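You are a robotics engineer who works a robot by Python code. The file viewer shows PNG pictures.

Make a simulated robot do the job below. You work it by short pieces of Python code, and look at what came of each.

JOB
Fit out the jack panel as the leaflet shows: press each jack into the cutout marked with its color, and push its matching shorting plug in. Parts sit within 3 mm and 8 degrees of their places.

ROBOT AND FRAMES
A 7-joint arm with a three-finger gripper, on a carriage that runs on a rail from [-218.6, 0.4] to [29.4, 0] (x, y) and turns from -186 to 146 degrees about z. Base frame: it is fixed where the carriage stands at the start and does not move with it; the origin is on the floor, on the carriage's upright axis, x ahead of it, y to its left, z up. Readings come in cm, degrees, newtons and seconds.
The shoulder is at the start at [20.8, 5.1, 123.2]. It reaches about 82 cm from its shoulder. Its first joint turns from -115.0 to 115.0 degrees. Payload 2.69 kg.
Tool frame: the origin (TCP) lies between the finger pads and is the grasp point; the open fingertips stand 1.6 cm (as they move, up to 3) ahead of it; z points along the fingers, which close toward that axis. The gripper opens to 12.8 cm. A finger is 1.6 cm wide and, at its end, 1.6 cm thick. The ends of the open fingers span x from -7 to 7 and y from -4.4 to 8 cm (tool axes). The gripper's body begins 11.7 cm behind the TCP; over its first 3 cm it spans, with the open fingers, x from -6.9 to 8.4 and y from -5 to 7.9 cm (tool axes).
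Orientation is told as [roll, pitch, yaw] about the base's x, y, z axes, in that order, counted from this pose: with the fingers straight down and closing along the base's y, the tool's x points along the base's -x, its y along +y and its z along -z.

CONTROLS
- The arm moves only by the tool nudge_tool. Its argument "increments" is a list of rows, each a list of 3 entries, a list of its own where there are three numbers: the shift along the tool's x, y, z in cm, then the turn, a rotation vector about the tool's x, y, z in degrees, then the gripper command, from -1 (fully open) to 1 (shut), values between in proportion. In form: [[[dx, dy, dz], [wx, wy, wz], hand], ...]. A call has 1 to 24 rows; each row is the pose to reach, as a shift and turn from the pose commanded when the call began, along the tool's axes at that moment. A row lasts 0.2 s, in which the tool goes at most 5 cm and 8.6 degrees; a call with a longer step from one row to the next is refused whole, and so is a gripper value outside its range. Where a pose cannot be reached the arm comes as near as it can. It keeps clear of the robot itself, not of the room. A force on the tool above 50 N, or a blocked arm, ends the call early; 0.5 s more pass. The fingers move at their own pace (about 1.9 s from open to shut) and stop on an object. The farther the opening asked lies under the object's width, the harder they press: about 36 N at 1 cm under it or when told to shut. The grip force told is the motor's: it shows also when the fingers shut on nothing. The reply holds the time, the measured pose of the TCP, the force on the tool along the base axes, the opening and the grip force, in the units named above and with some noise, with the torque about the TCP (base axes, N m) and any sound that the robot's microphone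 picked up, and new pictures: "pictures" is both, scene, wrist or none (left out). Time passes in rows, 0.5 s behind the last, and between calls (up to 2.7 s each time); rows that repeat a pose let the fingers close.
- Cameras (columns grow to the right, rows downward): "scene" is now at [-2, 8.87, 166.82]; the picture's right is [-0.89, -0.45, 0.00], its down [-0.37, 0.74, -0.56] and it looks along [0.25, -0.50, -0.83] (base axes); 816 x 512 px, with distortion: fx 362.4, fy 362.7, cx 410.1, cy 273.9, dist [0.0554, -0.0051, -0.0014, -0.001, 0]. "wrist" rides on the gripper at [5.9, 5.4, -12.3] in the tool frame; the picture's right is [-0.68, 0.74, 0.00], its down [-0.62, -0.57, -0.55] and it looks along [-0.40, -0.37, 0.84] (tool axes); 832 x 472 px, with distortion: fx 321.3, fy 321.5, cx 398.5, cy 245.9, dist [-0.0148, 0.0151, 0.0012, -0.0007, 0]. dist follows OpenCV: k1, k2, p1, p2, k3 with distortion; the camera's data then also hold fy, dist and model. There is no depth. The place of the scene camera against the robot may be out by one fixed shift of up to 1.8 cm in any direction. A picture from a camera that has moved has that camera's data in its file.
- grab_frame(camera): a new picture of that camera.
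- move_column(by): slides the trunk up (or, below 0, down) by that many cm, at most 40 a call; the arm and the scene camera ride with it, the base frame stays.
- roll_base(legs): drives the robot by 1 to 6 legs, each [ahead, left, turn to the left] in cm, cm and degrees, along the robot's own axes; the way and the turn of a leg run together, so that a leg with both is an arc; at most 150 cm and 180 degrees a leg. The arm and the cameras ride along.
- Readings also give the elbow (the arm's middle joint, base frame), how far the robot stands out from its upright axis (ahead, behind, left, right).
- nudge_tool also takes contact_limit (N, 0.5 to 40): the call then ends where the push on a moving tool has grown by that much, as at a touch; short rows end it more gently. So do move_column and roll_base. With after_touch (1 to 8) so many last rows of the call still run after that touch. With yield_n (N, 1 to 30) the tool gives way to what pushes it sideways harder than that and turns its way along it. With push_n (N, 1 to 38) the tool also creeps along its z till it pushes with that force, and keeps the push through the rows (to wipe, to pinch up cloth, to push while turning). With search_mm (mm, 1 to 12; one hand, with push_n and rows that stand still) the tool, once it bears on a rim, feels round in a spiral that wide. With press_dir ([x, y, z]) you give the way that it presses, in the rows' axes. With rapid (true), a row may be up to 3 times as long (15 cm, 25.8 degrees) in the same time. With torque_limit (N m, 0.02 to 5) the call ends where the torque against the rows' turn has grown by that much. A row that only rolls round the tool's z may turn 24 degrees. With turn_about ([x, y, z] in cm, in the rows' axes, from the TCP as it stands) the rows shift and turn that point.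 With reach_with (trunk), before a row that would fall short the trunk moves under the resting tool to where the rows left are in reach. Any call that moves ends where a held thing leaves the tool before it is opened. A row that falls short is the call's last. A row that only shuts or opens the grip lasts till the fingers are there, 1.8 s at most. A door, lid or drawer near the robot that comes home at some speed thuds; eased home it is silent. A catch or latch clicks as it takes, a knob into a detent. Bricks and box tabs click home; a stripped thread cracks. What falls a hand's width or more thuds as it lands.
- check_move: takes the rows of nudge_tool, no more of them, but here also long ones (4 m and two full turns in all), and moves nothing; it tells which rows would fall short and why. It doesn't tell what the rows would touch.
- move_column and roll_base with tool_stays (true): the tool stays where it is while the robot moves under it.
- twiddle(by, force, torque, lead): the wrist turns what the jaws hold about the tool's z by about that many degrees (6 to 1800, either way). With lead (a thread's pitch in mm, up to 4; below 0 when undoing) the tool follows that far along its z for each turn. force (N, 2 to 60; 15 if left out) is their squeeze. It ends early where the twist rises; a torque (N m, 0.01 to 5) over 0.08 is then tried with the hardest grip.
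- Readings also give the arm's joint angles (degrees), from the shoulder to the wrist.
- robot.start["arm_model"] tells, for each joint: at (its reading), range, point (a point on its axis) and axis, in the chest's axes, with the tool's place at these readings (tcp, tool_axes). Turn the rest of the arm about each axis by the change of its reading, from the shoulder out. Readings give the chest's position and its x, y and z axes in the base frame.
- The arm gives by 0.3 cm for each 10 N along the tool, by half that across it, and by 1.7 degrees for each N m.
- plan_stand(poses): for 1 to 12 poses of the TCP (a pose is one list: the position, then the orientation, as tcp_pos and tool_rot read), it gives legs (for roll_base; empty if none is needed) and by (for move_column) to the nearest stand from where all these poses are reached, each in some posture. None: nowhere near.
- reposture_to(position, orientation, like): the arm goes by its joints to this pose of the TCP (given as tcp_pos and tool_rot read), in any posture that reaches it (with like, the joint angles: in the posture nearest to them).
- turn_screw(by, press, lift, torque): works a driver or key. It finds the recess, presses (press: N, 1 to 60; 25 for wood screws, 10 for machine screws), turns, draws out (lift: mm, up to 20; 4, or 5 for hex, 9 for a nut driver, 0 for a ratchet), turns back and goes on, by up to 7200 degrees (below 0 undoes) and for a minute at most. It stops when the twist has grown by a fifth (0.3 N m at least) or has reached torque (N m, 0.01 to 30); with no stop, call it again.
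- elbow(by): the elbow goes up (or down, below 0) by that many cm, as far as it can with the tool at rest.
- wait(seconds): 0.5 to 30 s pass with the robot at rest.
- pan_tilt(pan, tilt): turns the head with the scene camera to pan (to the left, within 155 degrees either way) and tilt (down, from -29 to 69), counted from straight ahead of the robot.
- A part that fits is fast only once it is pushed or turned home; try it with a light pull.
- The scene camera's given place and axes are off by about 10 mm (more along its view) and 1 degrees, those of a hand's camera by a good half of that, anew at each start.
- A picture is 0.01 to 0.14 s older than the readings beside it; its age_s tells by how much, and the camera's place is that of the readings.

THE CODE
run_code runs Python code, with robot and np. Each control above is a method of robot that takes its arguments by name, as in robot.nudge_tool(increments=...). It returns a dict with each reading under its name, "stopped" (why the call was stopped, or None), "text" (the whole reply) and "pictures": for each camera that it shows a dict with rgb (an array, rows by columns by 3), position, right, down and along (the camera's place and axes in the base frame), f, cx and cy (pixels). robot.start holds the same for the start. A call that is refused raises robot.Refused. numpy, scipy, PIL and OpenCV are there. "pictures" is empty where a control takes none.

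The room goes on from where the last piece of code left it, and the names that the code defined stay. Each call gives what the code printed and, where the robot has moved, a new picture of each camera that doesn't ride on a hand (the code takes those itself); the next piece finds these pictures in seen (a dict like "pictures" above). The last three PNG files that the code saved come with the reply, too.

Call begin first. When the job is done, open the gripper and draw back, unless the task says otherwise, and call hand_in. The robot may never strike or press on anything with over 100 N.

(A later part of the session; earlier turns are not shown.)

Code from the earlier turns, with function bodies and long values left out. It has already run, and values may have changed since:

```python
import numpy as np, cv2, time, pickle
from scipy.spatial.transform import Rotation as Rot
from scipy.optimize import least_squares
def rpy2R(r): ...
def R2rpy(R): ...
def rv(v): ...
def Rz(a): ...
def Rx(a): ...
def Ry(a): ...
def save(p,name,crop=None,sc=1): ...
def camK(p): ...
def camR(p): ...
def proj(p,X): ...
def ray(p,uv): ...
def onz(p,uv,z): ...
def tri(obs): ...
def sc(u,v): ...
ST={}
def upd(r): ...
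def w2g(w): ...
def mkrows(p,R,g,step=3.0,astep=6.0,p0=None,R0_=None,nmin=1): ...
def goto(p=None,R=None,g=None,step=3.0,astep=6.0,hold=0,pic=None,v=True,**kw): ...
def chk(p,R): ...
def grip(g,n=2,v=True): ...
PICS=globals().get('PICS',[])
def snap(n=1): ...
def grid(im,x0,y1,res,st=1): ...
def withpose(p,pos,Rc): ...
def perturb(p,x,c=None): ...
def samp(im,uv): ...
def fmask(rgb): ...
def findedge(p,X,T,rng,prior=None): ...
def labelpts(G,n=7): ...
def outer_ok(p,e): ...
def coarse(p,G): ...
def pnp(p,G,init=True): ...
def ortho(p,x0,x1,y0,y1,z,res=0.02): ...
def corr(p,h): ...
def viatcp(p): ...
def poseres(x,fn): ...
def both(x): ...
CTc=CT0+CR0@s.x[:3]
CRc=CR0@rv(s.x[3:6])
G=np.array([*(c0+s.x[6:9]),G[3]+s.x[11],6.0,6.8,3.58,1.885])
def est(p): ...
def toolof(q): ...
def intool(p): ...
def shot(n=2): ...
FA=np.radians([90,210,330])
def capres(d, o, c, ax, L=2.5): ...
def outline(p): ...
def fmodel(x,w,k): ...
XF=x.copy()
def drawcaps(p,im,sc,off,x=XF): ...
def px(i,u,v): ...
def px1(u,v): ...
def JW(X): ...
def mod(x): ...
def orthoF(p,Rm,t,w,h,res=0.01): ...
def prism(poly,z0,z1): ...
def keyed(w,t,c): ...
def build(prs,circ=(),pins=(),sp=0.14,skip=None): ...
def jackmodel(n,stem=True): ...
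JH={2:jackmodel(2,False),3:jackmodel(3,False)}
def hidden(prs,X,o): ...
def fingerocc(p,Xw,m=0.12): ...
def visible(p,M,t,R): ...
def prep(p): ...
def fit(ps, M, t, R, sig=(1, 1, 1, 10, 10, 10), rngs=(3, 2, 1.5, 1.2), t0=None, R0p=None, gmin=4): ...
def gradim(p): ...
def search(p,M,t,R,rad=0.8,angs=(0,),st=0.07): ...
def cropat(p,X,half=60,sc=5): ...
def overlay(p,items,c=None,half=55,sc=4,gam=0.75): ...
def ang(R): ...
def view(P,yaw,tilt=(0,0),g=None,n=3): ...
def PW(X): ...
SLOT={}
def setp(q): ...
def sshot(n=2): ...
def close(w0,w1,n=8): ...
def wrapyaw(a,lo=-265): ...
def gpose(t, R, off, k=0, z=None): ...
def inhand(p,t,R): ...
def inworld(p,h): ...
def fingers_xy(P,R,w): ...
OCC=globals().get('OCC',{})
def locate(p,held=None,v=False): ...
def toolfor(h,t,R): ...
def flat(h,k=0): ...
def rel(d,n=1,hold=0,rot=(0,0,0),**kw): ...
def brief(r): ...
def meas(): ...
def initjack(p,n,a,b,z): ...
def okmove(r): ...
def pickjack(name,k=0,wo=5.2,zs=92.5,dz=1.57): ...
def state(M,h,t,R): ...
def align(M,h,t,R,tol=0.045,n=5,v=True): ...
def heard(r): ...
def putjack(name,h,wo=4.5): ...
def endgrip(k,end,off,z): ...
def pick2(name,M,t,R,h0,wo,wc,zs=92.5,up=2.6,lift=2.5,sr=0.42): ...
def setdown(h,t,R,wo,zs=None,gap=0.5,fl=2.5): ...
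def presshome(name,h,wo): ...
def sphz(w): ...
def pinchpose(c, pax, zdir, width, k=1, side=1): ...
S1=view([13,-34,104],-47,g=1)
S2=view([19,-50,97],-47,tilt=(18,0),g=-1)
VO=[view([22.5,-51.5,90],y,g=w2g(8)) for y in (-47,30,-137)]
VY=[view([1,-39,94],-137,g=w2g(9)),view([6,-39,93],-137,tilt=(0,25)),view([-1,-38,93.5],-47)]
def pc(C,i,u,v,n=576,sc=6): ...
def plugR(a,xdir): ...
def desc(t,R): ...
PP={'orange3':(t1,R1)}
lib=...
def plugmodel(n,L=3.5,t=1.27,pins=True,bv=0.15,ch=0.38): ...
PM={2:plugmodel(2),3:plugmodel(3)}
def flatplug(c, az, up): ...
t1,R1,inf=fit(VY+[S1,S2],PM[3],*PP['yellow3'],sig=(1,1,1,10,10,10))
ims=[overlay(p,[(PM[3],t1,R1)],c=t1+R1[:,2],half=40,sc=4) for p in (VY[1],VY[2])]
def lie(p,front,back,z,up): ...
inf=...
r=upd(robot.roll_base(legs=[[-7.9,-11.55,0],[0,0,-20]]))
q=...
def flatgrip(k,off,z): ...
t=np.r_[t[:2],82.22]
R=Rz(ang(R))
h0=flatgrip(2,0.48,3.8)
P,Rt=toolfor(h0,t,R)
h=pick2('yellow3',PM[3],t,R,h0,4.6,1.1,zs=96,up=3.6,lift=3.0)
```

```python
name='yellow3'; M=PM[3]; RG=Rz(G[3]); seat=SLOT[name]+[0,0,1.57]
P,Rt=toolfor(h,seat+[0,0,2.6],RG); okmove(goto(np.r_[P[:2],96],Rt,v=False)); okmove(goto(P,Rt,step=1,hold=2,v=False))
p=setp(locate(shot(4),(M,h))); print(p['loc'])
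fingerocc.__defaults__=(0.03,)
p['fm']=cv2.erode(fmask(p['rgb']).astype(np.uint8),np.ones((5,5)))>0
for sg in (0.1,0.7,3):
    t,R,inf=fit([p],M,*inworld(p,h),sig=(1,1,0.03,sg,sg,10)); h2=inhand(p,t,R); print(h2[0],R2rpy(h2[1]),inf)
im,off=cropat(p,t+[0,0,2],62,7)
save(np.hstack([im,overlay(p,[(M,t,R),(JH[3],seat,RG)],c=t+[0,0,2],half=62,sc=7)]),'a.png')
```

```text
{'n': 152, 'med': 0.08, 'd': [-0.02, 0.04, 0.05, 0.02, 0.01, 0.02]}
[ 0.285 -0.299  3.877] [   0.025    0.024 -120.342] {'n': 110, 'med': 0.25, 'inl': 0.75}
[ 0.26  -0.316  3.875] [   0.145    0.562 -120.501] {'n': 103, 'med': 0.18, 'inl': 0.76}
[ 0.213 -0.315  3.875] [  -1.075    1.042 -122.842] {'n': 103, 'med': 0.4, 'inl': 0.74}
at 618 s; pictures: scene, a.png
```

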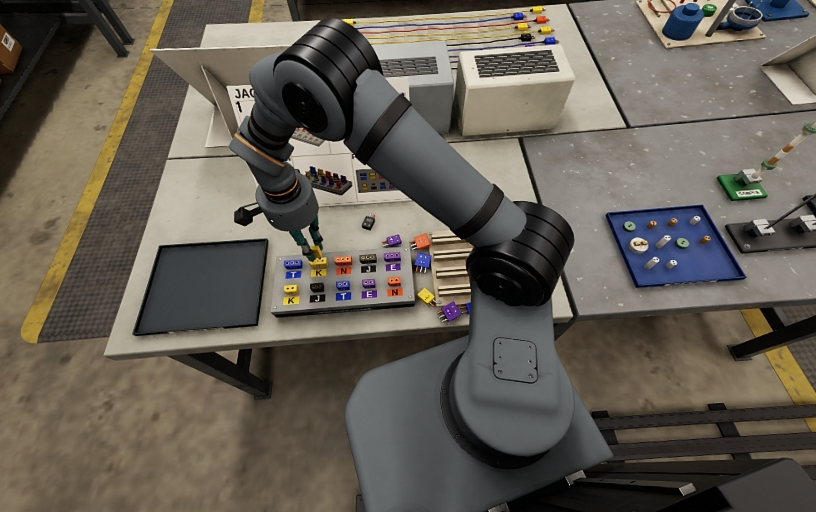

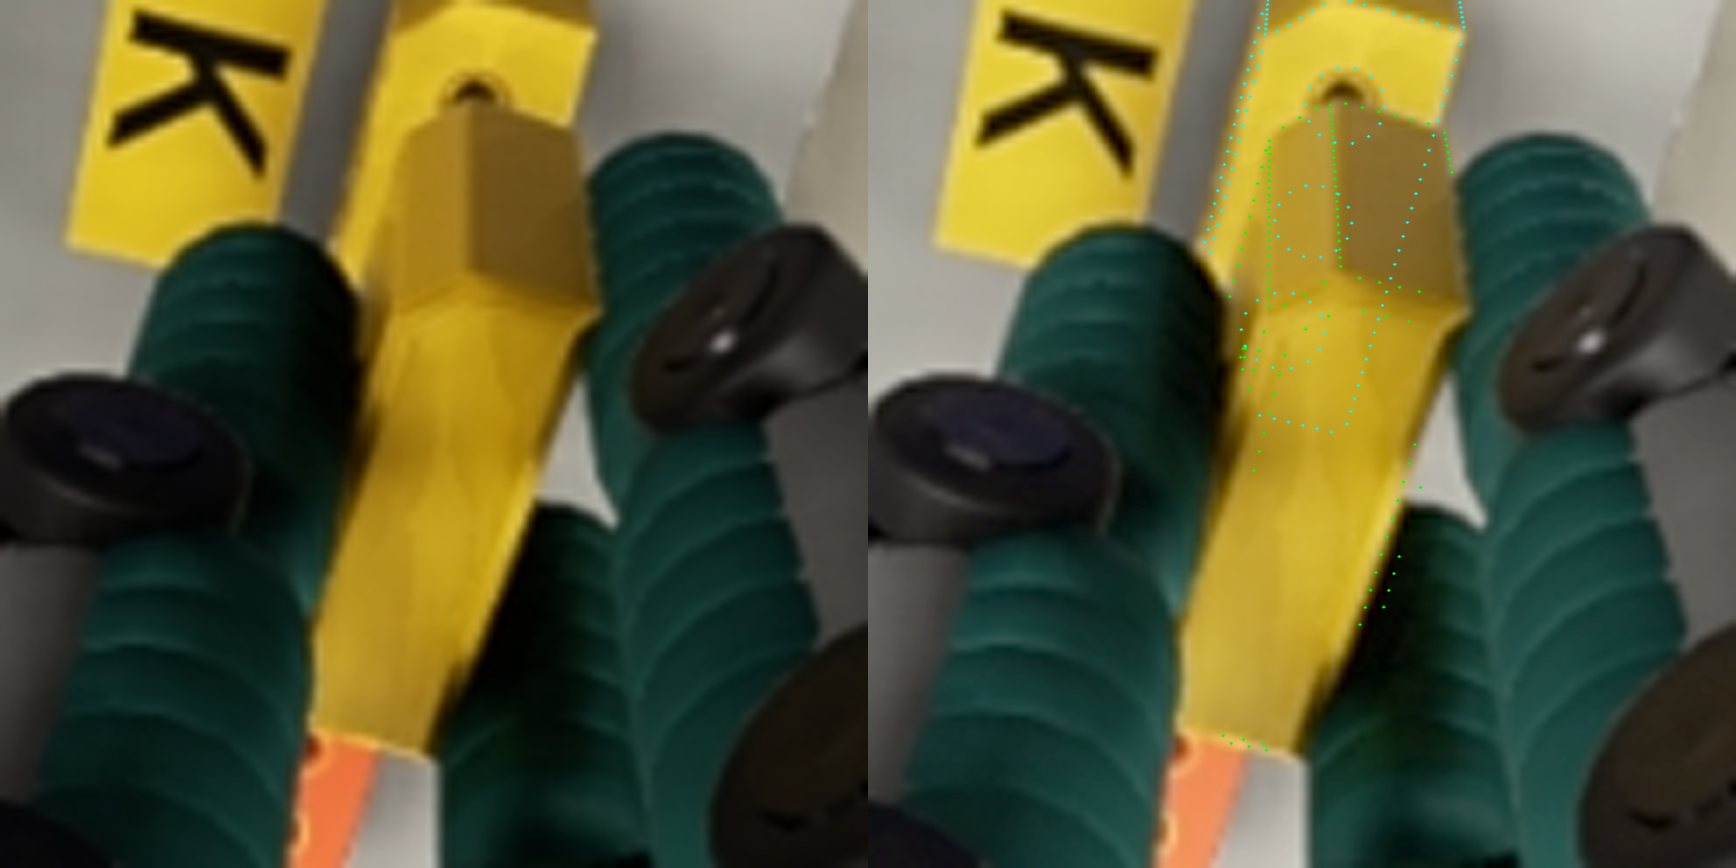

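```python
lib=r'''
from scipy.spatial import ConvexHull
def plugmodel(n,L=3.5,t=1.27,pins=True,bv=0.15,ch=0.38):
    w=2.54+1.11*(n-2); a=np.array(keyed(w,t,ch)); b=np.array(keyed(w-2*bv,t-2*bv,ch-0.586*bv))
    V=np.vstack([np.c_[a,np.zeros(5)],np.c_[a,np.full(5,L-bv)],np.c_[b,np.full(5,L)]])
    F=[[4,3,2,1,0],[10,11,12,13,14]]+[[i,(i+1)%5,5+(i+1)%5,5+i] for i in range(5)]+[[5+i,5+(i+1)%5,10+(i+1)%5,10+i] for i in range(5)]
    N=[];D=[];ed={}
    for k,f in enumerate(F):
        nn=np.cross(V[f[1]]-V[f[0]],V[f[2]]-V[f[1]]); nn/=np.linalg.norm(nn); N.append(nn); D.append(nn@V[f[0]])
        for i in range(len(f)): ed.setdefault(tuple(sorted((f[i],f[(i+1)%len(f)]))),[]).append(k)
    X=[];T=[];K=[];FF=[]
    for (i,j),ff in ed.items():
        l=np.linalg.norm(V[j]-V[i])
        if l<0.3: continue
        for s in np.linspace(0.1,l-0.1,max(2,int(l/0.12))): X.append(V[i]+(V[j]-V[i])*s/l); T.append((V[j]-V[i])/l); K.append(1 if max(ff)>=7 else 0); FF.append(ff)
    for sx in (-1,1):
        for sy in (-1,1):
            for q in np.linspace(0,2*np.pi,10,endpoint=False):
                X.append([sx*0.6+0.21*np.cos(q),sy*(t/2+0.01),2.52+0.21*np.sin(q)]); T.append([-np.sin(q),0,np.cos(q)]); K.append(10); FF.append([2,2] if sy<0 else [5,5])
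    pn=[([(i-(n-1)/2)*1.11,0,-0.15],[(i-(n-1)/2)*1.11,0,-1.3],0.24 if i==0 else 0.2) for i in range(n)] if pins else []
    if pins:
        for i in range(n):
            for d in (-0.05,0,0.05): X.append([(i-(n-1)/2)*1.11+d,0,-1.5+abs(d)*0.2]); T.append([1,0,0]); K.append(21); FF.append([0,0])
    return dict(X=np.array(X,float),T=np.array(T,float),K=np.array(K),FF=np.array(FF),prs=[dict(N=np.array(N),D=np.array(D))],pins=pn,w=w,L=L)
PM={2:plugmodel(2),3:plugmodel(3)}; PB={2:plugmodel(2,pins=False),3:plugmodel(3,pins=False)}
def visible(p,M,t,R):
    o=R.T@(p['position']-t); X=M['X'];T=M['T'];K=M['K']
    if 'FF' in M:
        pr=M['prs'][0]; d=o-X; d=d/np.linalg.norm(d,axis=1)[:,None]; c=np.einsum('ijk,ik->ij',pr['N'][M['FF']],d); fr=c>0
        sil=fr[:,0]!=fr[:,1]; keep=np.where(K==1,sil,np.where(K==0,sil|(c.min(1)>0.12),np.where(K==10,c[:,0]>0.3,True)))
        X,T,K=X[keep],T[keep],K[keep]
    for c0,c1,r in M['pins']:
        c0=np.array(c0);c1=np.array(c1); a=(c1-c0)/np.linalg.norm(c1-c0); nn=np.cross(a,o-c0); nn/=np.linalg.norm(nn)
        for sg in (-1,1):
            s=np.linspace(0,1,7)[:,None]; X=np.vstack([X,c0+s*(c1-c0)+sg*r*nn]); T=np.vstack([T,np.tile(a,(7,1))]); K=np.r_[K,[20]*7]
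    v=~hidden(M['prs'],X,o); Xw=X@R.T+t
    if 'w' in p and not p.get('nof'):
        v&=~fingerocc(p,Xw,0.05)
        if 'fm' not in p: p['fm']=cv2.erode(fmask(p['rgb']).astype(np.uint8),np.ones((3,3)))>0
        uv=proj(p,Xw).round().astype(int); v&=~p['fm'][np.clip(uv[:,1],0,471),np.clip(uv[:,0],0,831)]
    return X[v],T[v],K[v]
'''
open('lib12.py','w').write(lib); exec(lib); M=PM[3]
for sg in (3,0.7,0.1):
    t,R,inf=fit([p],M,*inworld(p,h),sig=(1,1,0.03,sg,sg,10)); h2=inhand(p,t,R); print(h2[0],R2rpy(h2[1]),inf)
h=(np.array([0.285,-0.299,3.877]),rpy2R([0,0,-120.2]))
p,e=align(M,h,seat+[0,0,1.8],RG)
for i in range(4):
    r=rel([0,0,-0.25],3,2,contact_limit=6); p,e=state(M,h,seat,RG); print(e,brief(r))
    if r['stopped'] or r['mean force'][2]>6: break
save(cropat(p,seat+[0,0,3],70,5)[0],'a.png')
```

```text
[ 0.25  -0.33   3.874] [   0.159    1.276 -120.513] {'n': 66, 'med': 0.11, 'inl': 0.89}
[ 0.264 -0.326  3.87 ] [  -0.05    -0.007 -120.134] {'n': 68, 'med': 0.05, 'inl': 0.91}
[ 0.263 -0.324  3.869] [   0.001    0.005 -120.155] {'n': 67, 'med': 0.08, 'inl': 0.91}
  err [ 0.21   0.143  0.763 -0.1   -0.133 -2.052] 152 0.08
  err [-0.041  0.034  0.164 -0.097 -0.145 -0.672] 153 0.06
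  err [-0.057  0.036  0.063 -0.158 -0.137 -0.191] 151 0.1
  err [-0.066  0.037  0.035 -0.148 -0.118 -0.17 ] 151 0.11
  err [ 0.075  0.01   0.016 -0.163 -0.127 -0.162] 150 0.1
[ 0.049  0.006  1.588 -0.132 -0.135 -0.174] t=621.9 p=[47.97, -45.16, 91.05] rot=[0.3, 0.0, -120.6] F=[-0.16, -0.38, -0.5] T=[0.07, -0.01, -0.01] w=2.0 gf=33.6
[ 0.019 -0.082  1.318 -0.124 -0.126 -0.193] t=623.1 p=[47.95, -45.27, 90.75] rot=[0.3, 0.0, -120.6] F=[-0.09, -0.08, -0.17] T=[0.0, -0.02, -0.01] w=2.0 gf=33.2
[ 0.04  -0.037  1.283 -0.085 -0.069 -0.174] t=624.3 p=[47.97, -45.23, 90.71] rot=[0.2, 0.0, -120.6] F=[-1.5, 0.48, 4.0] T=[0.03, 0.05, 0.04] w=2.0 gf=33.2
[-0.031 -0.017  1.154  0.186  0.204 -0.11 ] t=625.7 p=[47.8, -45.27, 90.73] rot=[-0.2, 0.0, -120.7] F=[-1.3, 2.6, -0.4] T=[0.14, 0.09, 0.05] w=2.0 gf=33.2 | stopped in row 4: the force on the tool changed by as much as was asked
at 626 s; pictures: scene, a.png
```

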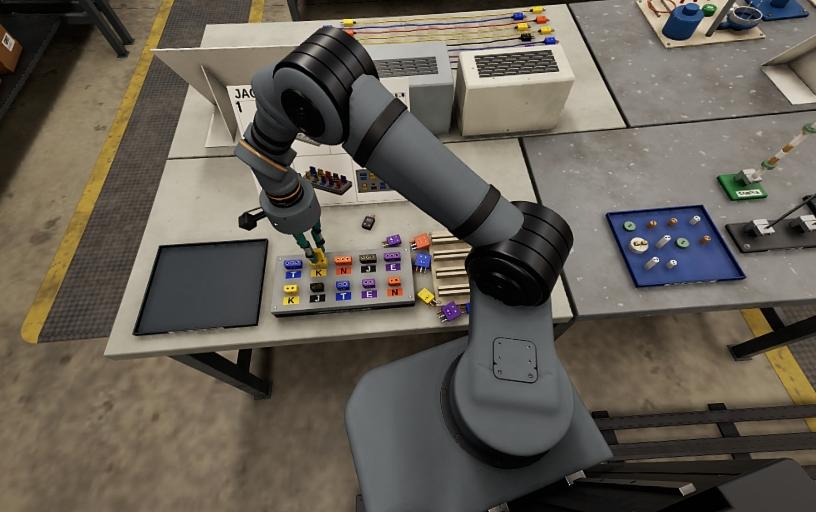

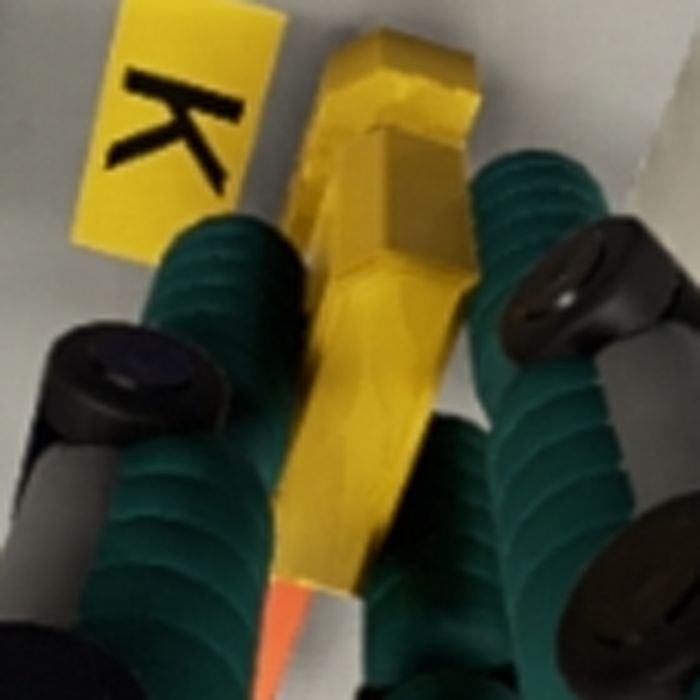

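```python
def pushplug(name,h,Fmax=30,n=18):
    M=PM[int(name[-1])]; seat=SLOT[name]+[0,0,1.57]; F=np.zeros(3); last=9; snd=[]
    for i in range(n):
        lat=np.clip(F[:2]*0.008*(np.abs(F[:2])>1.5),-0.04,0.04)
        r=rel([lat[0],lat[1],-0.3 if (F[2]<Fmax-10 and last>0.3) else -0.17],2,2,contact_limit=25); snd+=heard(r); p,e=state(M,h,seat,RG); F=np.array(r.get('mean force',r['ft_force']))
        print('   e %s F %s %s'%(e[:3].round(2),F,heard(r)))
        if r['stopped'] or F[2]>Fmax or (F[2]>24 and e[2]<0.15 and last-e[2]<0.015): break
        last=e[2]
    return p,e,F
p,e,F=pushplug(name,h)
t,R,inf=fit([p],PB[3],*inworld(p,h),sig=(1,1,0.1,1,1,10)); h2=inhand(p,t,R); print(h2[0],R2rpy(h2[1]),inf,t-seat)
save(overlay(p,[(PB[3],t,R)],c=seat+[0,0,2],half=70,sc=5),'a.png')
```

```text
e [-0.03 -0.01  1.04] F [-2.28  0.64  2.67] []
   e [-0.03 -0.01  0.69] F [-1.84  0.53  2.08] []
   e [-0.04 -0.01  0.52] F [-1.49  0.24  4.93] []
   e [-0.04 -0.02  0.36] F [-2.91  1.26  8.23] []
   e [-0.04 -0.02  0.04] F [-3.36  1.77  7.97] []
   e [-0.04 -0.02 -0.11] F [-3.03  1.95  8.92] ['heard: snap']
   e [-0.04 -0.01 -0.11] F [-2.54  0.27 11.38] []
   e [-0.04 -0.01 -0.11] F [-2.9   1.72 16.14] []
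   e [-0.05 -0.01 -0.11] F [-3.23  0.41 20.85] []
   e [-0.05 -0.01 -0.11] F [-3.23  0.   22.92] []
   e [-0.05 -0.01 -0.11] F [-2.3   0.14 27.  ] []
[ 0.305 -0.274  3.879] [  -0.248    0.094 -120.451] {'n': 64, 'med': 0.06, 'inl': 0.92} [-0.016 -0.008 -0.113]
at 637 s; pictures: scene, a.png
```

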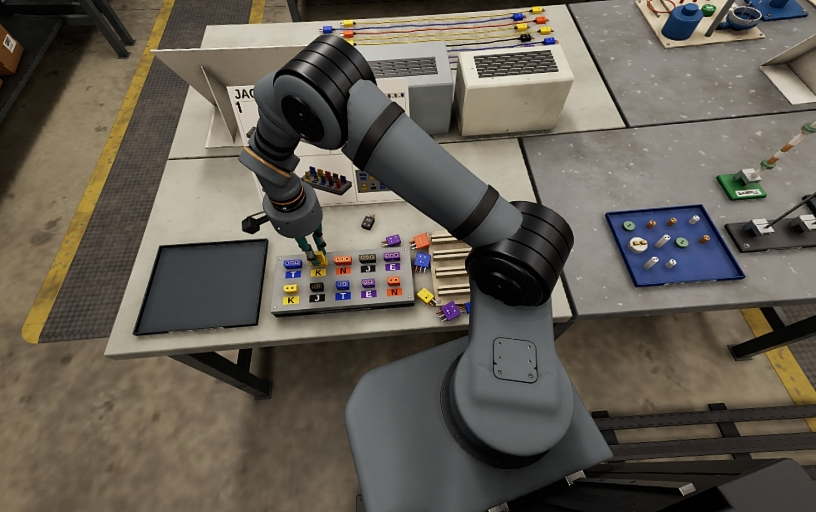

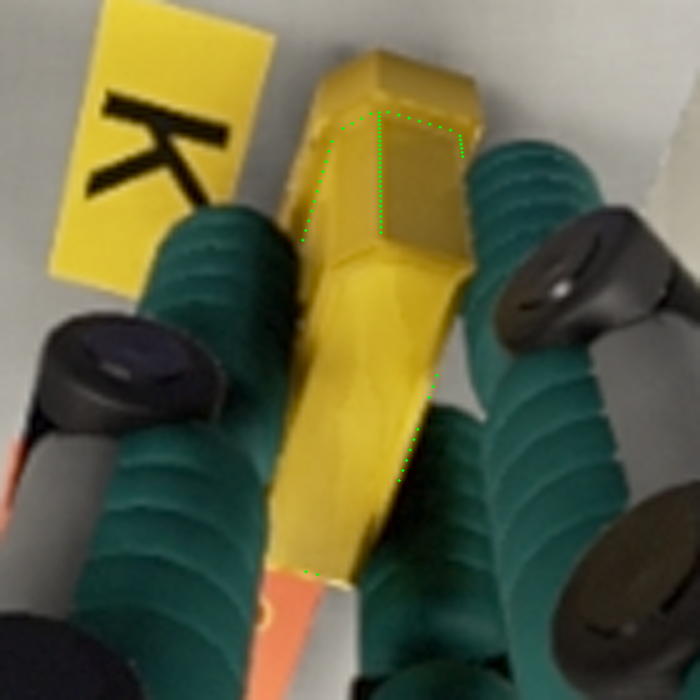

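```python
def releaseplug(name,F,wo=4.0):
    n=int(name[-1]); seat=SLOT[name]+[0,0,1.57]
    rel([0,0,F[2]*0.03],3,1); grip(w2g(wo),2,v=False); okmove(rel([0,0,4],4,1)); p=setp(locate(shot(2)))
    t,R,inf=fit([p],PB[n],seat-[0,0,0.05],RG,sig=(1,1,1,1,1,10)); print('  plug',t-seat,round(ang(R),1),inf); save(overlay(p,[(PB[n],t,R)],c=seat+[0,0,2],half=60,sc=4),'b.png')
    OCC['p_'+name]=(PB[n],seat,RG); okmove(goto(np.r_[ST['p'][:2],97],v=False))
releaseplug(name,F)
okmove(goto([20,-48,97],rpy2R([0,0,-60]),v=False))
RV=[view([7,-50,91],-47,g=w2g(9)),view([7,-50,91],-137),view([7,-50.5,91],-215),view([7,-50,91],-100),view([7,-50.5,91],20)]
def rackmodel(rw,gap):
    prs=[]
    for j in range(4):
        for sg in (-1,1):
            a,b=sorted((j*5+sg*gap/2,j*5+sg*(gap/2+rw))); prs.append(prism([[-10.5,a],[10.5,a],[10.5,b],[-10.5,b]],-1.8,0))
    return build(prs,sp=0.5,skip=lambda k,a,b:a[2]<-0.1 or b[2]<-0.1)
for rw,gap in ((0.8,0.6),(0.8,0.65),(0.75,0.65),(0.8,0.7)):
    RM=rackmodel(rw,gap); t,R,inf=fit(RV+[S1,S2,VY[1]],RM,np.array([8.8,-51,82.2]),Rz(-0.2),sig=(1,1,1,0.05,0.05,1)); print(rw,gap,t,ang(R),inf)
t1,R1=flatplug([6.2,-50.4,82.88],72,1); t1,R1,_=search(RV[0],PM[2],t1,R1,rad=0.5,angs=range(-10,11,2)); t1,R1,inf=fit(RV,PM[2],t1,R1,sig=(1,1,0.3,3,3,10)); print(desc(t1,R1),inf); PP['orange2']=(t1,R1)
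save(np.hstack([overlay(p,[(PM[2],t1,R1),(RM,t,R)],c=t1+R1[:,2],half=60,sc=4) for p in RV[:3]]),'a.png')
```

```text
plug [-0.088  0.002 -0.16 ] -0.7 {'n': 154, 'med': 0.18, 'inl': 0.99}
0.8 0.6 [  8.814 -50.981  82.259] -0.27783351326043265 {'n': 3354, 'med': 0.26, 'inl': 0.86}
0.8 0.65 [  8.815 -50.975  82.26 ] -0.290327813483257 {'n': 3327, 'med': 0.41, 'inl': 0.67}
0.75 0.65 [  8.813 -50.979  82.257] -0.2585439546484229 {'n': 3371, 'med': 0.38, 'inl': 0.7}
0.8 0.7 [  8.827 -50.942  82.217] -0.2512892545298411 {'n': 2760, 'med': 0.45, 'inl': 0.61}
o=[  6.65 -48.46  82.73] c=[  6.36 -50.13  82.81] pins_az=80.4 pins_el=-2.7 x_el=0.8 x_az=-9.6 yz=1.00 {'n': 621, 'med': 0.38, 'inl': 0.66}
at 664 s; pictures: scene, b.png, a.png
```

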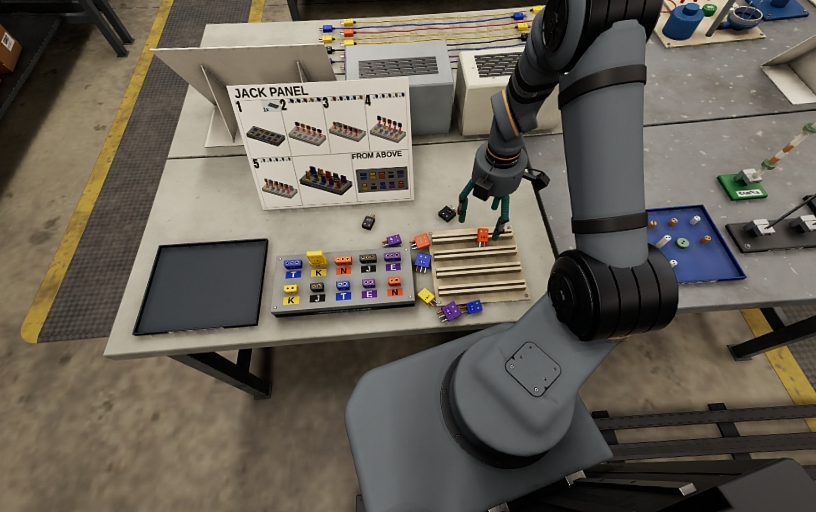

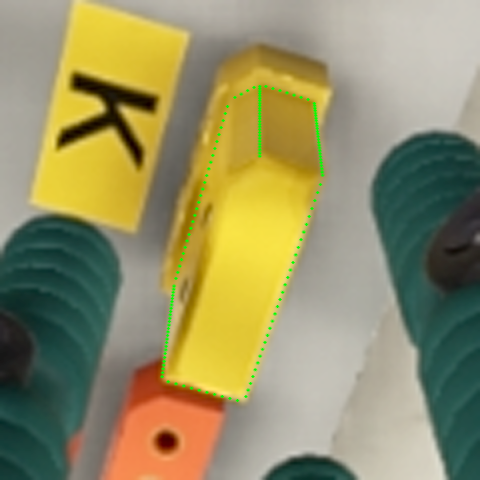

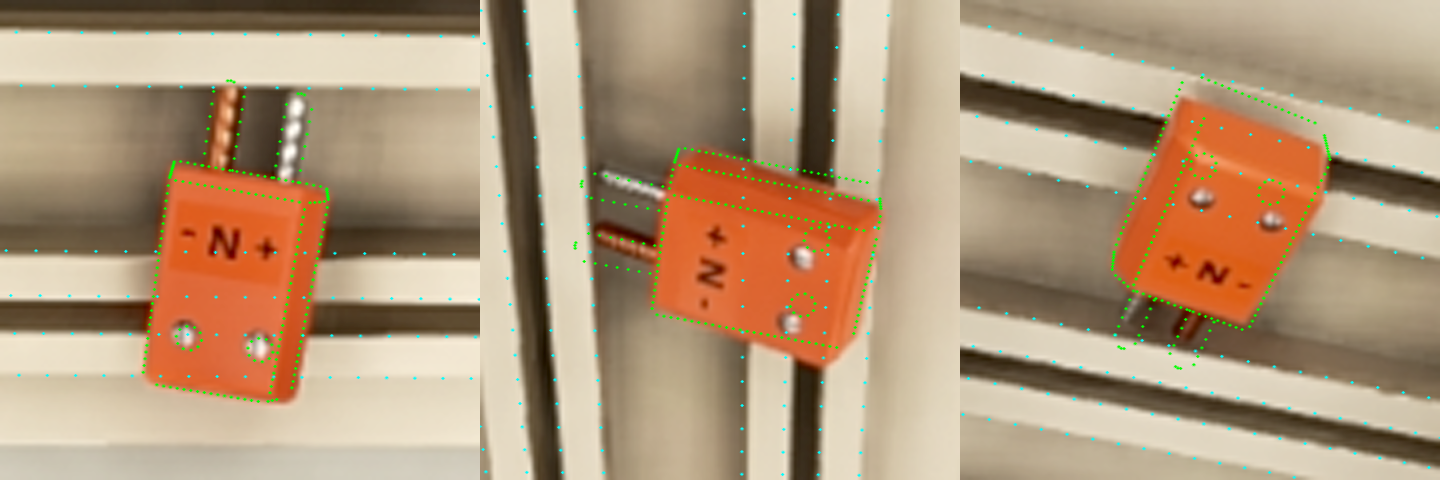

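```python
RM=rackmodel(0.8,0.58); RT,RR=np.array([8.814,-50.981,82.26]),Rz(-0.28)
cc=t1+R1[:,2]; C=[cropat(p,cc,60,4) for p in RV[:3]]
pts={'sN':[(185,333),(792,323),(1271,220)],'sP':[(258,345),(803,257),(1201,197)],'tN':[(231,84),(594,232),(1178,338)],'tP':[(297,92),(599,173),(1126,324)]}
XQ={}
for k,v in pts.items():
    X,e=tri([(RV[i],pc(C,i,*v[i],n=480,sc=4)) for i in range(3)]); XQ[k]=X; print(k,X,np.round(e,1))
mod=np.array([[-0.6,0.66,2.52],[0.6,0.66,2.52],[-0.555,0,-1.5],[0.555,0,-1.5]]); W=np.array([XQ[k] for k in ('sN','sP','tN','tP')])
R1=Rot.align_vectors(W-W.mean(0),mod-mod.mean(0))[0].as_matrix(); t1=W.mean(0)-R1@mod.mean(0); print(desc(t1,R1))
t1,R1,inf=fit(RV,PM[2],t1,R1,sig=(1,1,0.3,3,3,10),rngs=(2,1.5,1.2)); print(desc(t1,R1),inf); PP['orange2']=(t1,R1)
save(np.hstack([overlay(p,[(PM[2],t1,R1)],c=t1+R1[:,2],half=50,sc=5) for p in RV[:3]]),'a.png')
```

```text
sN [  5.584 -50.554  84.029] [1.  1.2 0.3]
sP [  6.769 -50.715  84.101] [0.7 1.  0.3]
tN [  6.35  -47.124  81.936] [0.4 0.6 0.6]
tP [  7.397 -47.246  81.963] [0.5 0.8 0.4]
o=[  6.61 -48.57  82.51] c=[  6.32 -50.12  83.14] pins_az=79.5 pins_el=-21.7 x_el=3.6 x_az=-9.0 yz=0.93
o=[  6.64 -48.54  82.38] c=[  6.39 -50.07  83.06] pins_az=80.5 pins_el=-23.8 x_el=1.5 x_az=-8.8 yz=0.91 {'n': 860, 'med': 0.37, 'inl': 0.74}
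at 664 s; pictures: a.png
```

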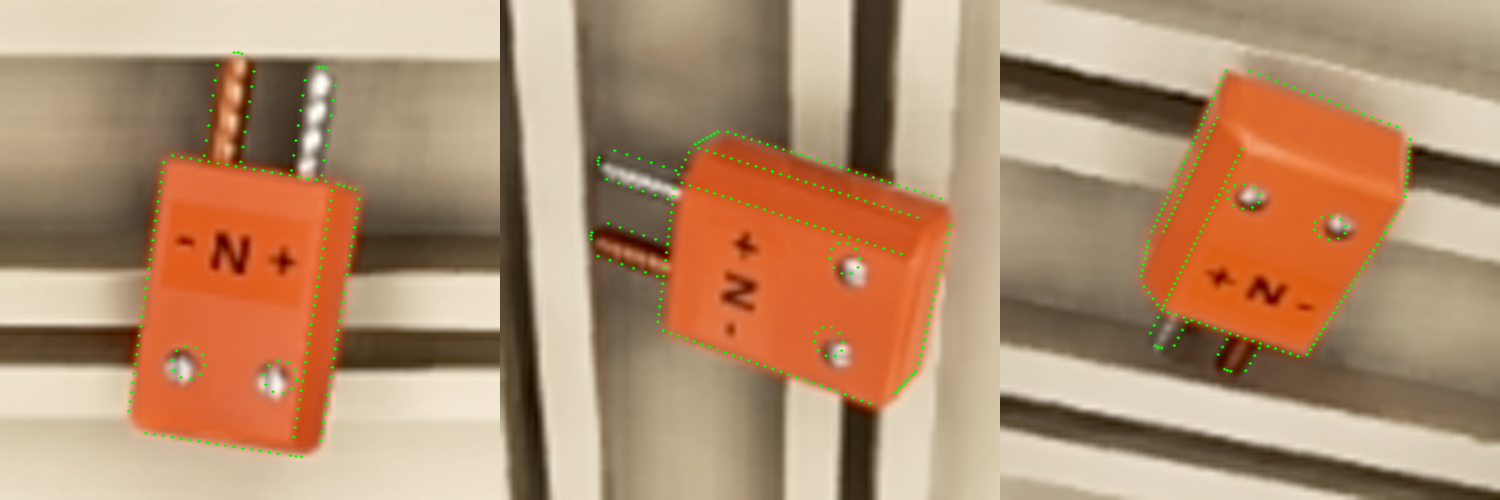

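```python
lib=r'''
def tiltgrip(n,up,alpha,yp,zp,k=2,w=None,toward=1):
    # returns plug pose in tool frame for opening w; pinch line at plug coords (yp towards upper face, zp)
    wid=2.54+1.11*(n-2); a=np.array([0,0,-1.])*toward; nn=np.array([0,up,0.]); al=np.radians(alpha)
    z=np.sin(al)*a-np.cos(al)*nn; u=np.cos(al)*a+np.sin(al)*nn; v=np.cross(z,u); f=FA[k]
    Rt=np.c_[u*np.cos(f)-v*np.sin(f),u*np.sin(f)+v*np.cos(f),z]
    if w is None: w=2*(wid+1.55)/np.sqrt(3)-1.6
    P=np.array([0,up*yp,zp])+u*(w/2+0.8)/2-z*sphz(w)
    return (Rt.T@(-P),Rt.T),w
def sphz(w): return 2.13+0.052*(w-3)-0.019*(w-3)**2
def slotpose(j,x,front):
    # plug standing in slot j (0: far), front=+1: its +y face towards +y
    return RT+RR@np.array([x-RT[0],5*j,0]),RR@Rz(0 if front>0 else 180)
def rowsvia(poses):
    rows=[]; p0,R0_=ST['p'],ST['R']; pp,Rp=p0,R0_
    for P,R in poses:
        n=max(1,int(np.ceil(max(np.linalg.norm(P-pp)/12,Rot.from_matrix(Rp.T@R).magnitude()*57.3/25)))); w=Rot.from_matrix(Rp.T@R).as_rotvec()
        for i in range(1,n+1):
            Ri=Rp@Rot.from_rotvec(w*i/n).as_matrix(); Pi=pp+(P-pp)*i/n
            rows.append([(R0_.T@(Pi-p0)).tolist(),Rot.from_matrix(R0_.T@Ri).as_rotvec(degrees=True).tolist(),ST['g']])
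        pp,Rp=P,R
    return rows
def chkvia(poses):
    rows=rowsvia(poses)
    try: return len(rows),robot.check_move(increments=rows)['text']
    except Exception as e: return len(rows),str(e)
'''
open('lib13.py','w').write(lib); exec(lib)
okmove(goto([7,-52,94],rpy2R([0,0,-60]),v=False)); okmove(goto([7,-52,94],rpy2R([0,0,-125]),g=w2g(4.6),v=False)); print(ST['r']['joint angles'])
t,R=PP['orange2']; h0,w=tiltgrip(2,1,58,0.0,2.4); P,Rt=toolfor(h0,t,R); print(P,Rt[:,2],R2rpy(Rt),w)
for j,x in ((1,0.5),(2,0.5)):
    P2,Rt2=toolfor(h0,*slotpose(j,x,1)); print(P2,Rt2[:,2]); print(chkvia([(P+[0,0,4],Rt),(P,Rt),(P+[0,0,7],Rt),(P2+[0,0,6],Rt2),(P2,Rt2)]))
```

```text
[60.4, -48.4, 41.1, 111.7, -8.3, 31.6, 30.1]
[  6.181 -50.916  85.775] [ 0.108  0.552 -0.827] [ -17.316   30.02  -133.01 ] 3.122725201971139
[  0.535 -43.807  85.846] [-0.003 -0.53  -0.848]
(8, 'every row is in reach')
[  0.559 -38.807  85.846] [-0.003 -0.53  -0.848]
(8, 'every row is in reach')
at 670 s; pictures: scene
```

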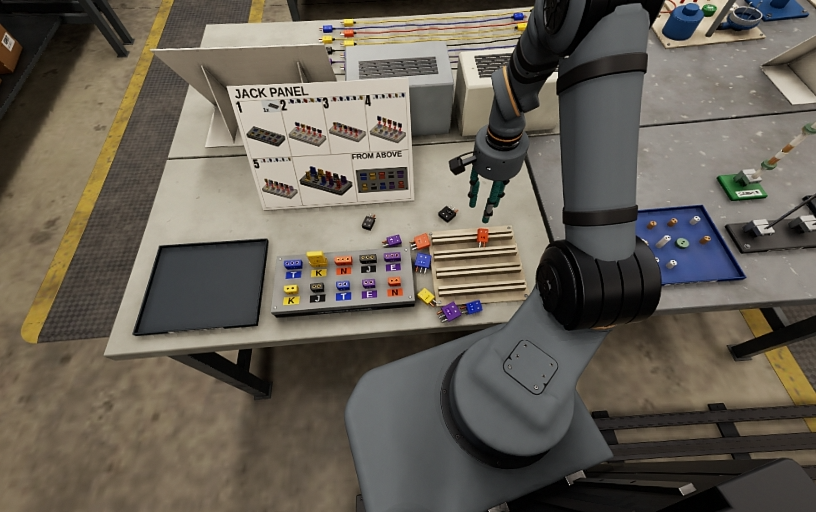

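```python
S=seen['scene']; print('box front',onz(S,[[462,137],[555,131]],80))
lib=r'''
def approach(name,t,R,h0,wo,zs=94,up=3.0,sig=(1,1,0.05,1,1,10),down=True,sr=0.35):
    M=PM[int(name[-1])]; P,Rt=toolfor(h0,t,R)
    if zs: okmove(goto(np.r_[P[:2],zs],Rt,g=w2g(wo),v=False))
    okmove(goto(P+[0,0,up],Rt,g=w2g(wo),step=1.5,hold=2,v=False)); p=sshot(3)
    t,R,_=search(p,M,t,R,rad=sr,angs=(-4,-2,0,2,4)); t,R,inf=fit([p],M,t,R,sig=sig); print(name,desc(t,R),inf); ims=[overlay(p,[(M,t,R)],c=t+R[:,2]*1.2,half=65,sc=4)]
    save(ims[0],'a.png'); assert inf['inl']>0.6
    P,Rt=toolfor(h0,t,R); r=okmove(goto(P+[0,0,0.9],Rt,step=0.5,hold=1,contact_limit=3,v=False)); p=sshot(2)
    t,R,inf=fit([p],M,t,R,sig=sig); P,Rt=toolfor(h0,t,R)
    r=goto(P,Rt,step=0.15,hold=1,contact_limit=2.5,v=False); p=sshot(3)
    t,R,inf=fit([p],M,t,R,sig=sig); P,Rt=toolfor(h0,t,R); print('  touched' if r['stopped'] else '  free','off',P-ST['p'],desc(t,R),inf)
    ims.append(overlay(p,[(M,t,R)],c=t+R[:,2]*1.2,half=65,sc=4)); save(np.hstack(ims),'a.png')
    return p,t,R,ims
def closecomp(k,w0,w1,wc,n=6):
    u=np.array([np.cos(FA[k]),np.sin(FA[k]),0]); rows=[]
    for w in np.linspace(w0,w1,n+1)[1:]: rows.append([(u*(w-w0)/4-np.array([0,0,sphz(w)-sphz(w0)])).tolist(),[0,0,0],w2g(w)])
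    for w in np.linspace(w1,wc,4)[1:]: rows.append([rows[-1][0],[0,0,0],w2g(w)])
    ST['g']=w2g(wc); r=upd(robot.nudge_tool(increments=rows+[rows[-1]])); print('  closed',r['grip_width'],r['grip_force'],r.get('mean force')); return r
def heldfit(M,h,sig=(0.3,0.3,0.1,4,4,4),n=3,sr=0.0,p=None):
    p=sshot(n) if p is None else p; t,R=inworld(p,h)
    if sr: t,R,_=search(p,M,t,R,rad=sr,angs=(-4,-2,0,2,4))
    t,R,inf=fit([p],M,t,R,sig=sig); h2=inhand(p,t,R)
    print('  held',desc(t,R),inf,'d',(h[1].T@(h2[0]-h[0])).round(2),Rot.from_matrix(h[1].T@h2[1]).as_rotvec(degrees=True).round(1))
    return h2,p,overlay(p,[(M,t,R)],c=t+R[:,2]*1.2,half=65,sc=4),inf
'''
open('lib14.py','w').write(lib); exec(lib)
wo=4.3; ho,_=tiltgrip(2,1,58,0.0,2.4,w=wo)
p,t,R,ims=approach('orange2',*PP['orange2'],ho,wo)
```

```text
box front [[  4.081 -89.451  80.   ]
 [-25.799 -88.955  80.   ]]
orange2 o=[  6.76 -48.61  82.38] c=[  6.51 -50.14  83.07] pins_az=80.9 pins_el=-23.8 x_el=1.7 x_az=-8.3 yz=0.91 {'n': 51, 'med': 0.16, 'inl': 0.96}
  touched off [-0.039  0.002 -0.19 ] o=[  6.67 -48.53  82.37] c=[  6.42 -50.06  83.07] pins_az=80.8 pins_el=-24.3 x_el=2.3 x_az=-8.1 yz=0.91 {'n': 126, 'med': 0.2, 'inl': 0.9}
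at 677 s; pictures: scene, a.png
```

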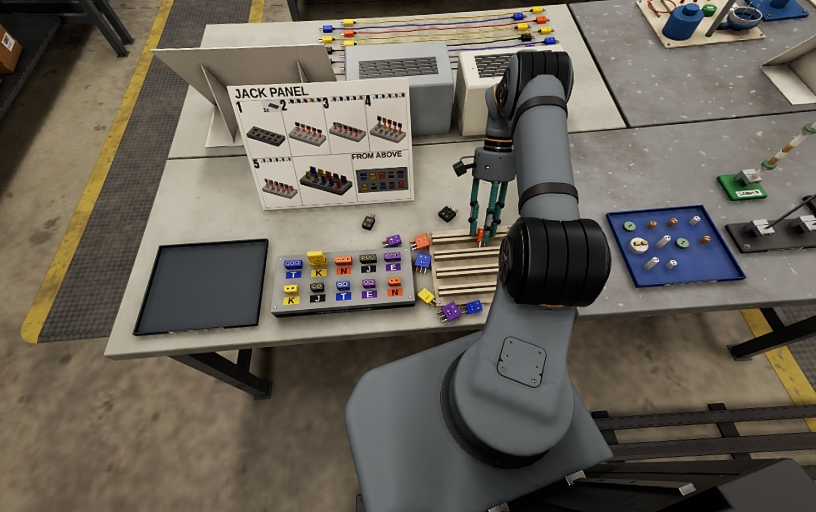

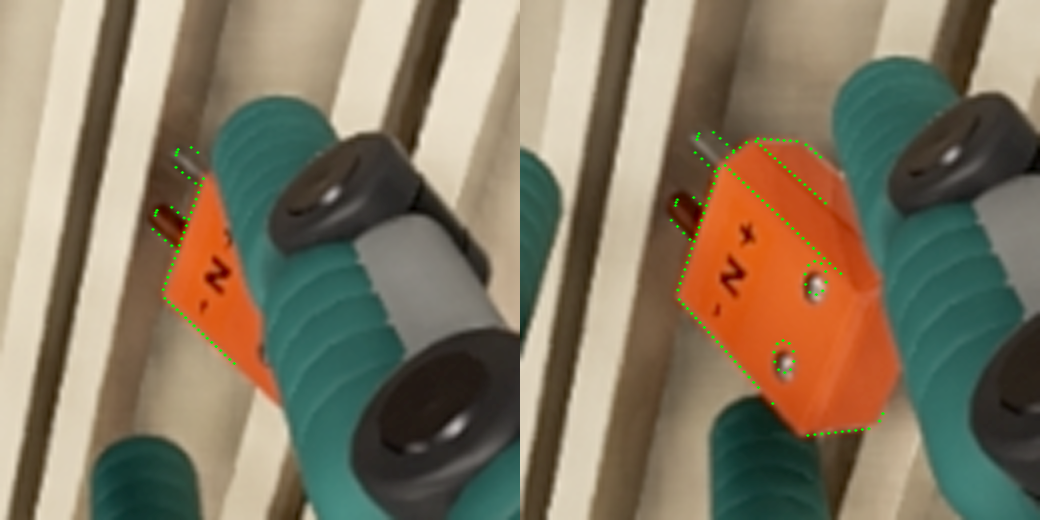

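```python
rel([0,0,0.06],1,0); h=inhand(sshot(1),t,R)
M=PM[2]; r=closecomp(2,wo,3.12,1.9)
h0,_=tiltgrip(2,1,58,0.0,2.4); h=(h[0]+h0[0]-ho[0],h[1])
h,p,i1,inf=heldfit(M,h,sr=0.2)
okmove(rel([0,-0.4,3],6,1)); h,p,i2,inf=heldfit(M,h)
save(np.hstack([i1,i2]),'a.png')
for q in (PICS[0],PICS[4]):
    q=est(q); d=ray(intool(q),outline(q))
    for k in (0,2):
        x=XF.copy()
        for thr in (0.3,0.15,0.08):
            c,ax=fmodel(x,q['w'],k); D,sv=capres(d,CTc,c,ax); ok=(np.abs(D-x[9])<thr)&(sv<0.5)
            def f(z): y=x.copy(); y[3]=z[0]; return capres(d[ok],CTc,*fmodel(y,q['w'],k))[0]-x[9]
            x[3]=least_squares(f,[x[3]],loss='cauchy',f_scale=0.03).x[0]
        print('shut tip z',fmodel(x,q['w'],k)[0][2]+x[9])
```

```text
closed 3.12 35.0 [-0.11, 0.02, -0.02]
  held o=[  6.69 -48.75  82.44] c=[  6.44 -50.29  83.12] pins_az=80.9 pins_el=-23.6 x_el=3.1 x_az=-7.7 yz=0.91 {'n': 103, 'med': 0.24, 'inl': 0.83} d [ 0.02 -0.   -0.  ] [0.6 0.1 0.8]
  held o=[  6.65 -49.09  85.48] c=[  6.38 -50.62  86.16] pins_az=80.1 pins_el=-23.6 x_el=4.3 x_az=-8.0 yz=0.91 {'n': 96, 'med': 0.21, 'inl': 0.84} d [0.04 0.02 0.05] [-0.1 -0.8  1.1]
shut tip z 2.9697057247971106
shut tip z 2.964237460553341
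shut tip z 2.9311786392740684
shut tip z 2.9599026889764515
at 681 s; pictures: scene, a.png
```

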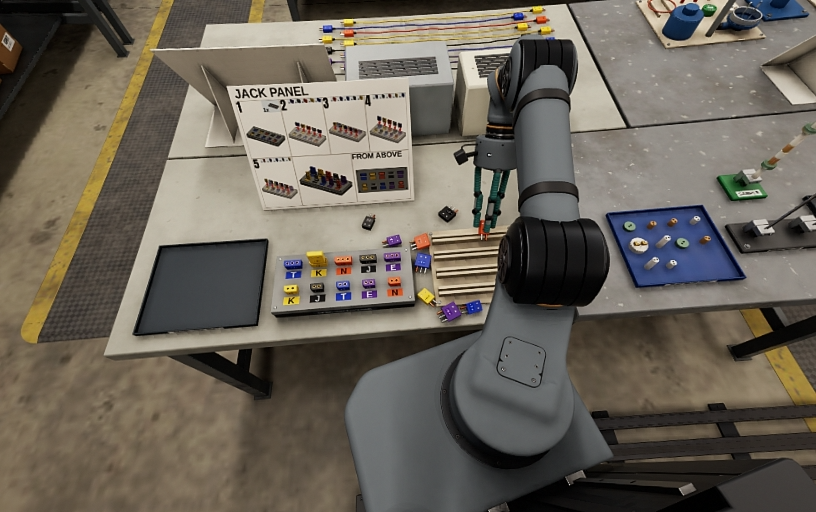

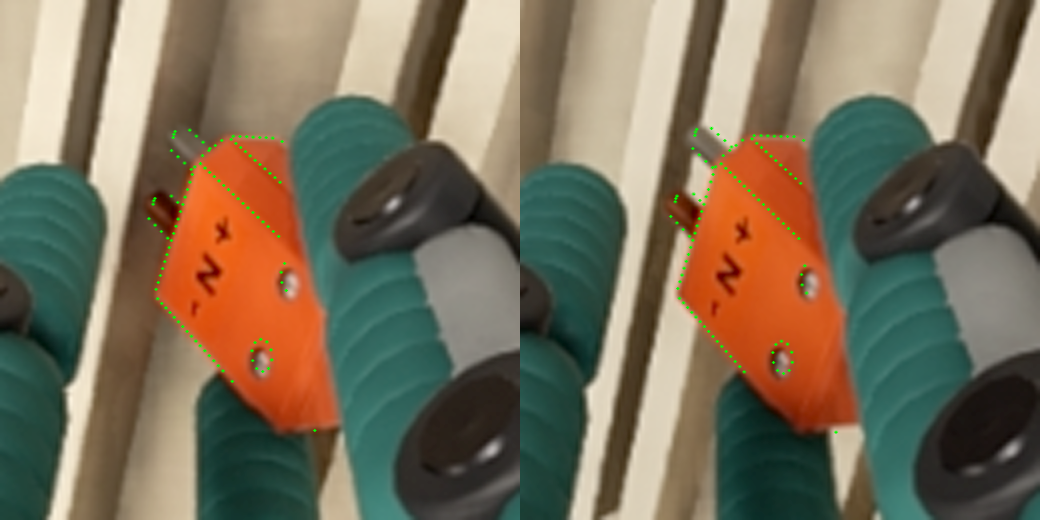

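```python
lib=r'''
def pinchfit(M,h,h0,ps,sig=(0.04,0.3,0.3,4,0.7,0.7)):
    qs=[withpose(prep(p),h0[1].T@(CTc-h0[0]),h0[1].T@CRc) for p in ps]
    for q in qs: q['tool']=(-h0[1].T@h0[0],h0[1].T)
    t=h0[1].T@(h[0]-h0[0]); R=h0[1].T@h[1]; t0=t.copy(); t0[0]=0; e=Rot.from_matrix(R).as_rotvec(degrees=True)
    t,R,inf=fit(qs,M,t,R,sig=sig,t0=t0,R0p=Rx(e[0]))
    print('  pinch d',t.round(2),Rot.from_matrix(R).as_rotvec(degrees=True).round(1),inf)
    return (h0[0]+h0[1]@t,h0[1]@R),inf
def racklocate(p,held=None):
    # correct the camera pose across the slots and in height from the rails
    q=dict(p); M=dict(RM); X=RM['X']@RR.T+RT
    keep=np.ones(len(X),bool)
    if held:
        t,R=inworld(p,held[1]); keep&=~hidden([dict(N=a['N'],D=a['D']+0.2) for a in held[0]['prs']],(X-t)@R,R.T@(p['position']-t))
    for k in 'XTK': M[k]=RM[k][keep]
    t,R,inf=fit([p],M,RT,RR,sig=(0.06,0.06,0.06,0.07,0.07,0.07),rngs=(2.5,1.5,1.2)); dR=RR@R.T
    q=withpose(p,RT+dR@(p['position']-t),dR@camR(p)); q['loc']=dict(inf,d=(toolof(q)[0]-toolof(p)[0]).round(2).tolist()); return q
'''
open('lib15.py','w').write(lib); exec(lib)
h,inf=pinchfit(M,h,h0,[p])
ts,Rs=slotpose(2,0.8,1); P2,Rt2=toolfor(h,ts,Rs)
okmove(goto(ST['p']+[0,0,4],v=False)); okmove(goto(P2+[0,0,6],Rt2,astep=4,v=False)); print(ST['r']['joint angles'])
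okmove(goto(P2+[0,0,2.3],Rt2,step=1,hold=2,v=False)); p=setp(racklocate(shot(3),(M,h))); print(p['loc'])
h,inf=pinchfit(M,h,h0,[p]); t,R=inworld(p,h); print(desc(t,R),'tips',t-1.5*R[:,2]-ts)
save(overlay(p,[(M,t,R),(RM,RT,RR)],c=t,half=70,sc=6),'a.png')
```

```text
pinch d [-0.01 -0.21 -0.03] [-0.6 -0.1  0.6] {'n': 99, 'med': 0.25, 'inl': 0.8}
[-54.0, 136.5, 50.4, 117.8, 84.7, 33.4, -135.2]
{'n': 349, 'med': 0.13, 'inl': 0.98, 'd': [0.0, 0.09, 0.01]}
  pinch d [-0.02 -0.2  -0.01] [-0.7 -0.   0.6] {'n': 100, 'med': 0.49, 'inl': 0.7}
o=[  0.87 -41.02  84.62] c=[  0.88 -41.02  86.32] pins_az=-166.1 pins_el=-89.7 x_el=-0.3 x_az=-0.0 yz=-0.00 tips [ 0.014 -0.078  0.863]
at 689 s; pictures: scene, a.png
```

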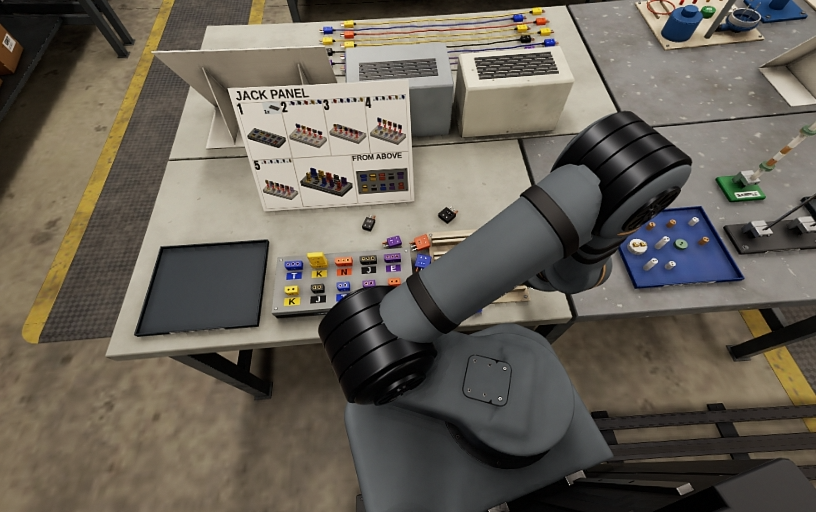

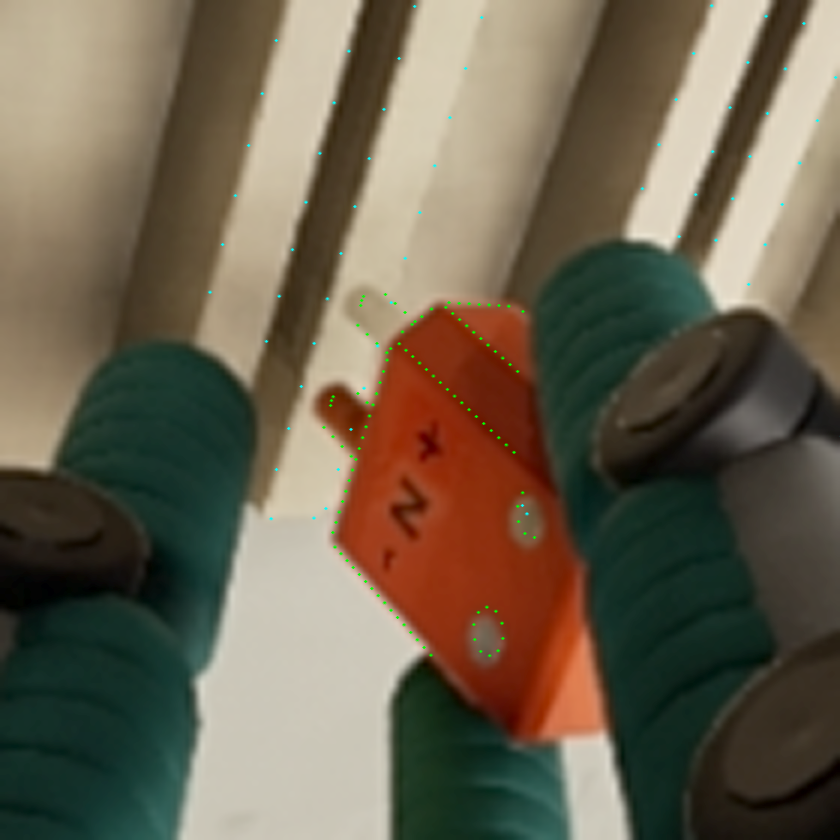

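```python
src=open('lib12.py').read()
src=src.replace("for d in (-0.05,0,0.05): X.append","for d in (): X.append")
src=src.replace("    v=~hidden(M['prs'],X,o); Xw","""        vv=(o-c1)/np.linalg.norm(o-c1); m=a-vv*(a@vv); m/=np.linalg.norm(m); cs=c1+a*(0.2-r)
        for q in np.radians([-60,-30,0,30,60]):
            X=np.vstack([X,cs+r*(np.cos(q)*m+np.sin(q)*nn)]); T=np.vstack([T,-np.sin(q)*m+np.cos(q)*nn]); K=np.r_[K,21]
    v=~hidden(M['prs'],X,o); Xw""")
open('lib12.py','w').write(src); exec(src); M=PM[2]
h,inf=pinchfit(M,h,h0,[p]); t,R=inworld(p,h); print(desc(t,R),'tips',t-1.5*R[:,2]-ts)
def rackstate(M,h,ts):
    p=setp(racklocate(shot(2),(M,h))); t,R=inworld(p,h); return p,t-1.4*R[:,2]+[0,0,1.4]-ts,t,R
p,e,t,R=rackstate(M,h,ts); rel([0,-e[1],1.75-e[2]],2,1); p,e,t,R=rackstate(M,h,ts); print(e)
if abs(e[1])>0.05: rel([0,-e[1]*0.7,0],1,1); p,e,t,R=rackstate(M,h,ts); print(e)
r=rel([0,0,-e[2]-0.15],18,1,contact_limit=3); p,e,t,R=rackstate(M,h,ts); print(e,brief(r))
h,inf=pinchfit(M,h,h0,[p]); t,R=inworld(p,h); print(desc(t,R))
save(overlay(p,[(M,t,R),(RM,RT,RR)],c=t,half=70,sc=5),'a.png')
```

```text
pinch d [-0.02 -0.2  -0.02] [ 0.  -0.1  0.6] {'n': 106, 'med': 0.44, 'inl': 0.74}
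o=[  0.87 -41.01  84.61] c=[  0.87 -41.03  86.31] pins_az=105.4 pins_el=-89.4 x_el=-0.2 x_az=-0.0 yz=0.01 tips [ 0.016 -0.057  0.849]
[-0.041  0.011  1.786]
[-0.071  0.002  0.135] t=693.5 p=[0.84, -38.78, 85.99] rot=[16.6, -26.9, -124.6] F=[-0.5, -0.4, 0.9] T=[-0.01, 0.04, 0.0] w=3.12 gf=34.8 | stopped in row 18: the force on the tool changed by as much as was asked
  pinch d [ 0.   -0.12  0.05] [-0.  -0.1  0.6] {'n': 100, 'med': 0.42, 'inl': 0.62}
o=[  0.81 -40.87  82.47] c=[  0.81 -40.89  84.17] pins_az=109.3 pins_el=-89.4 x_el=-0.2 x_az=0.0 yz=0.01
at 694 s; pictures: scene, a.png
```

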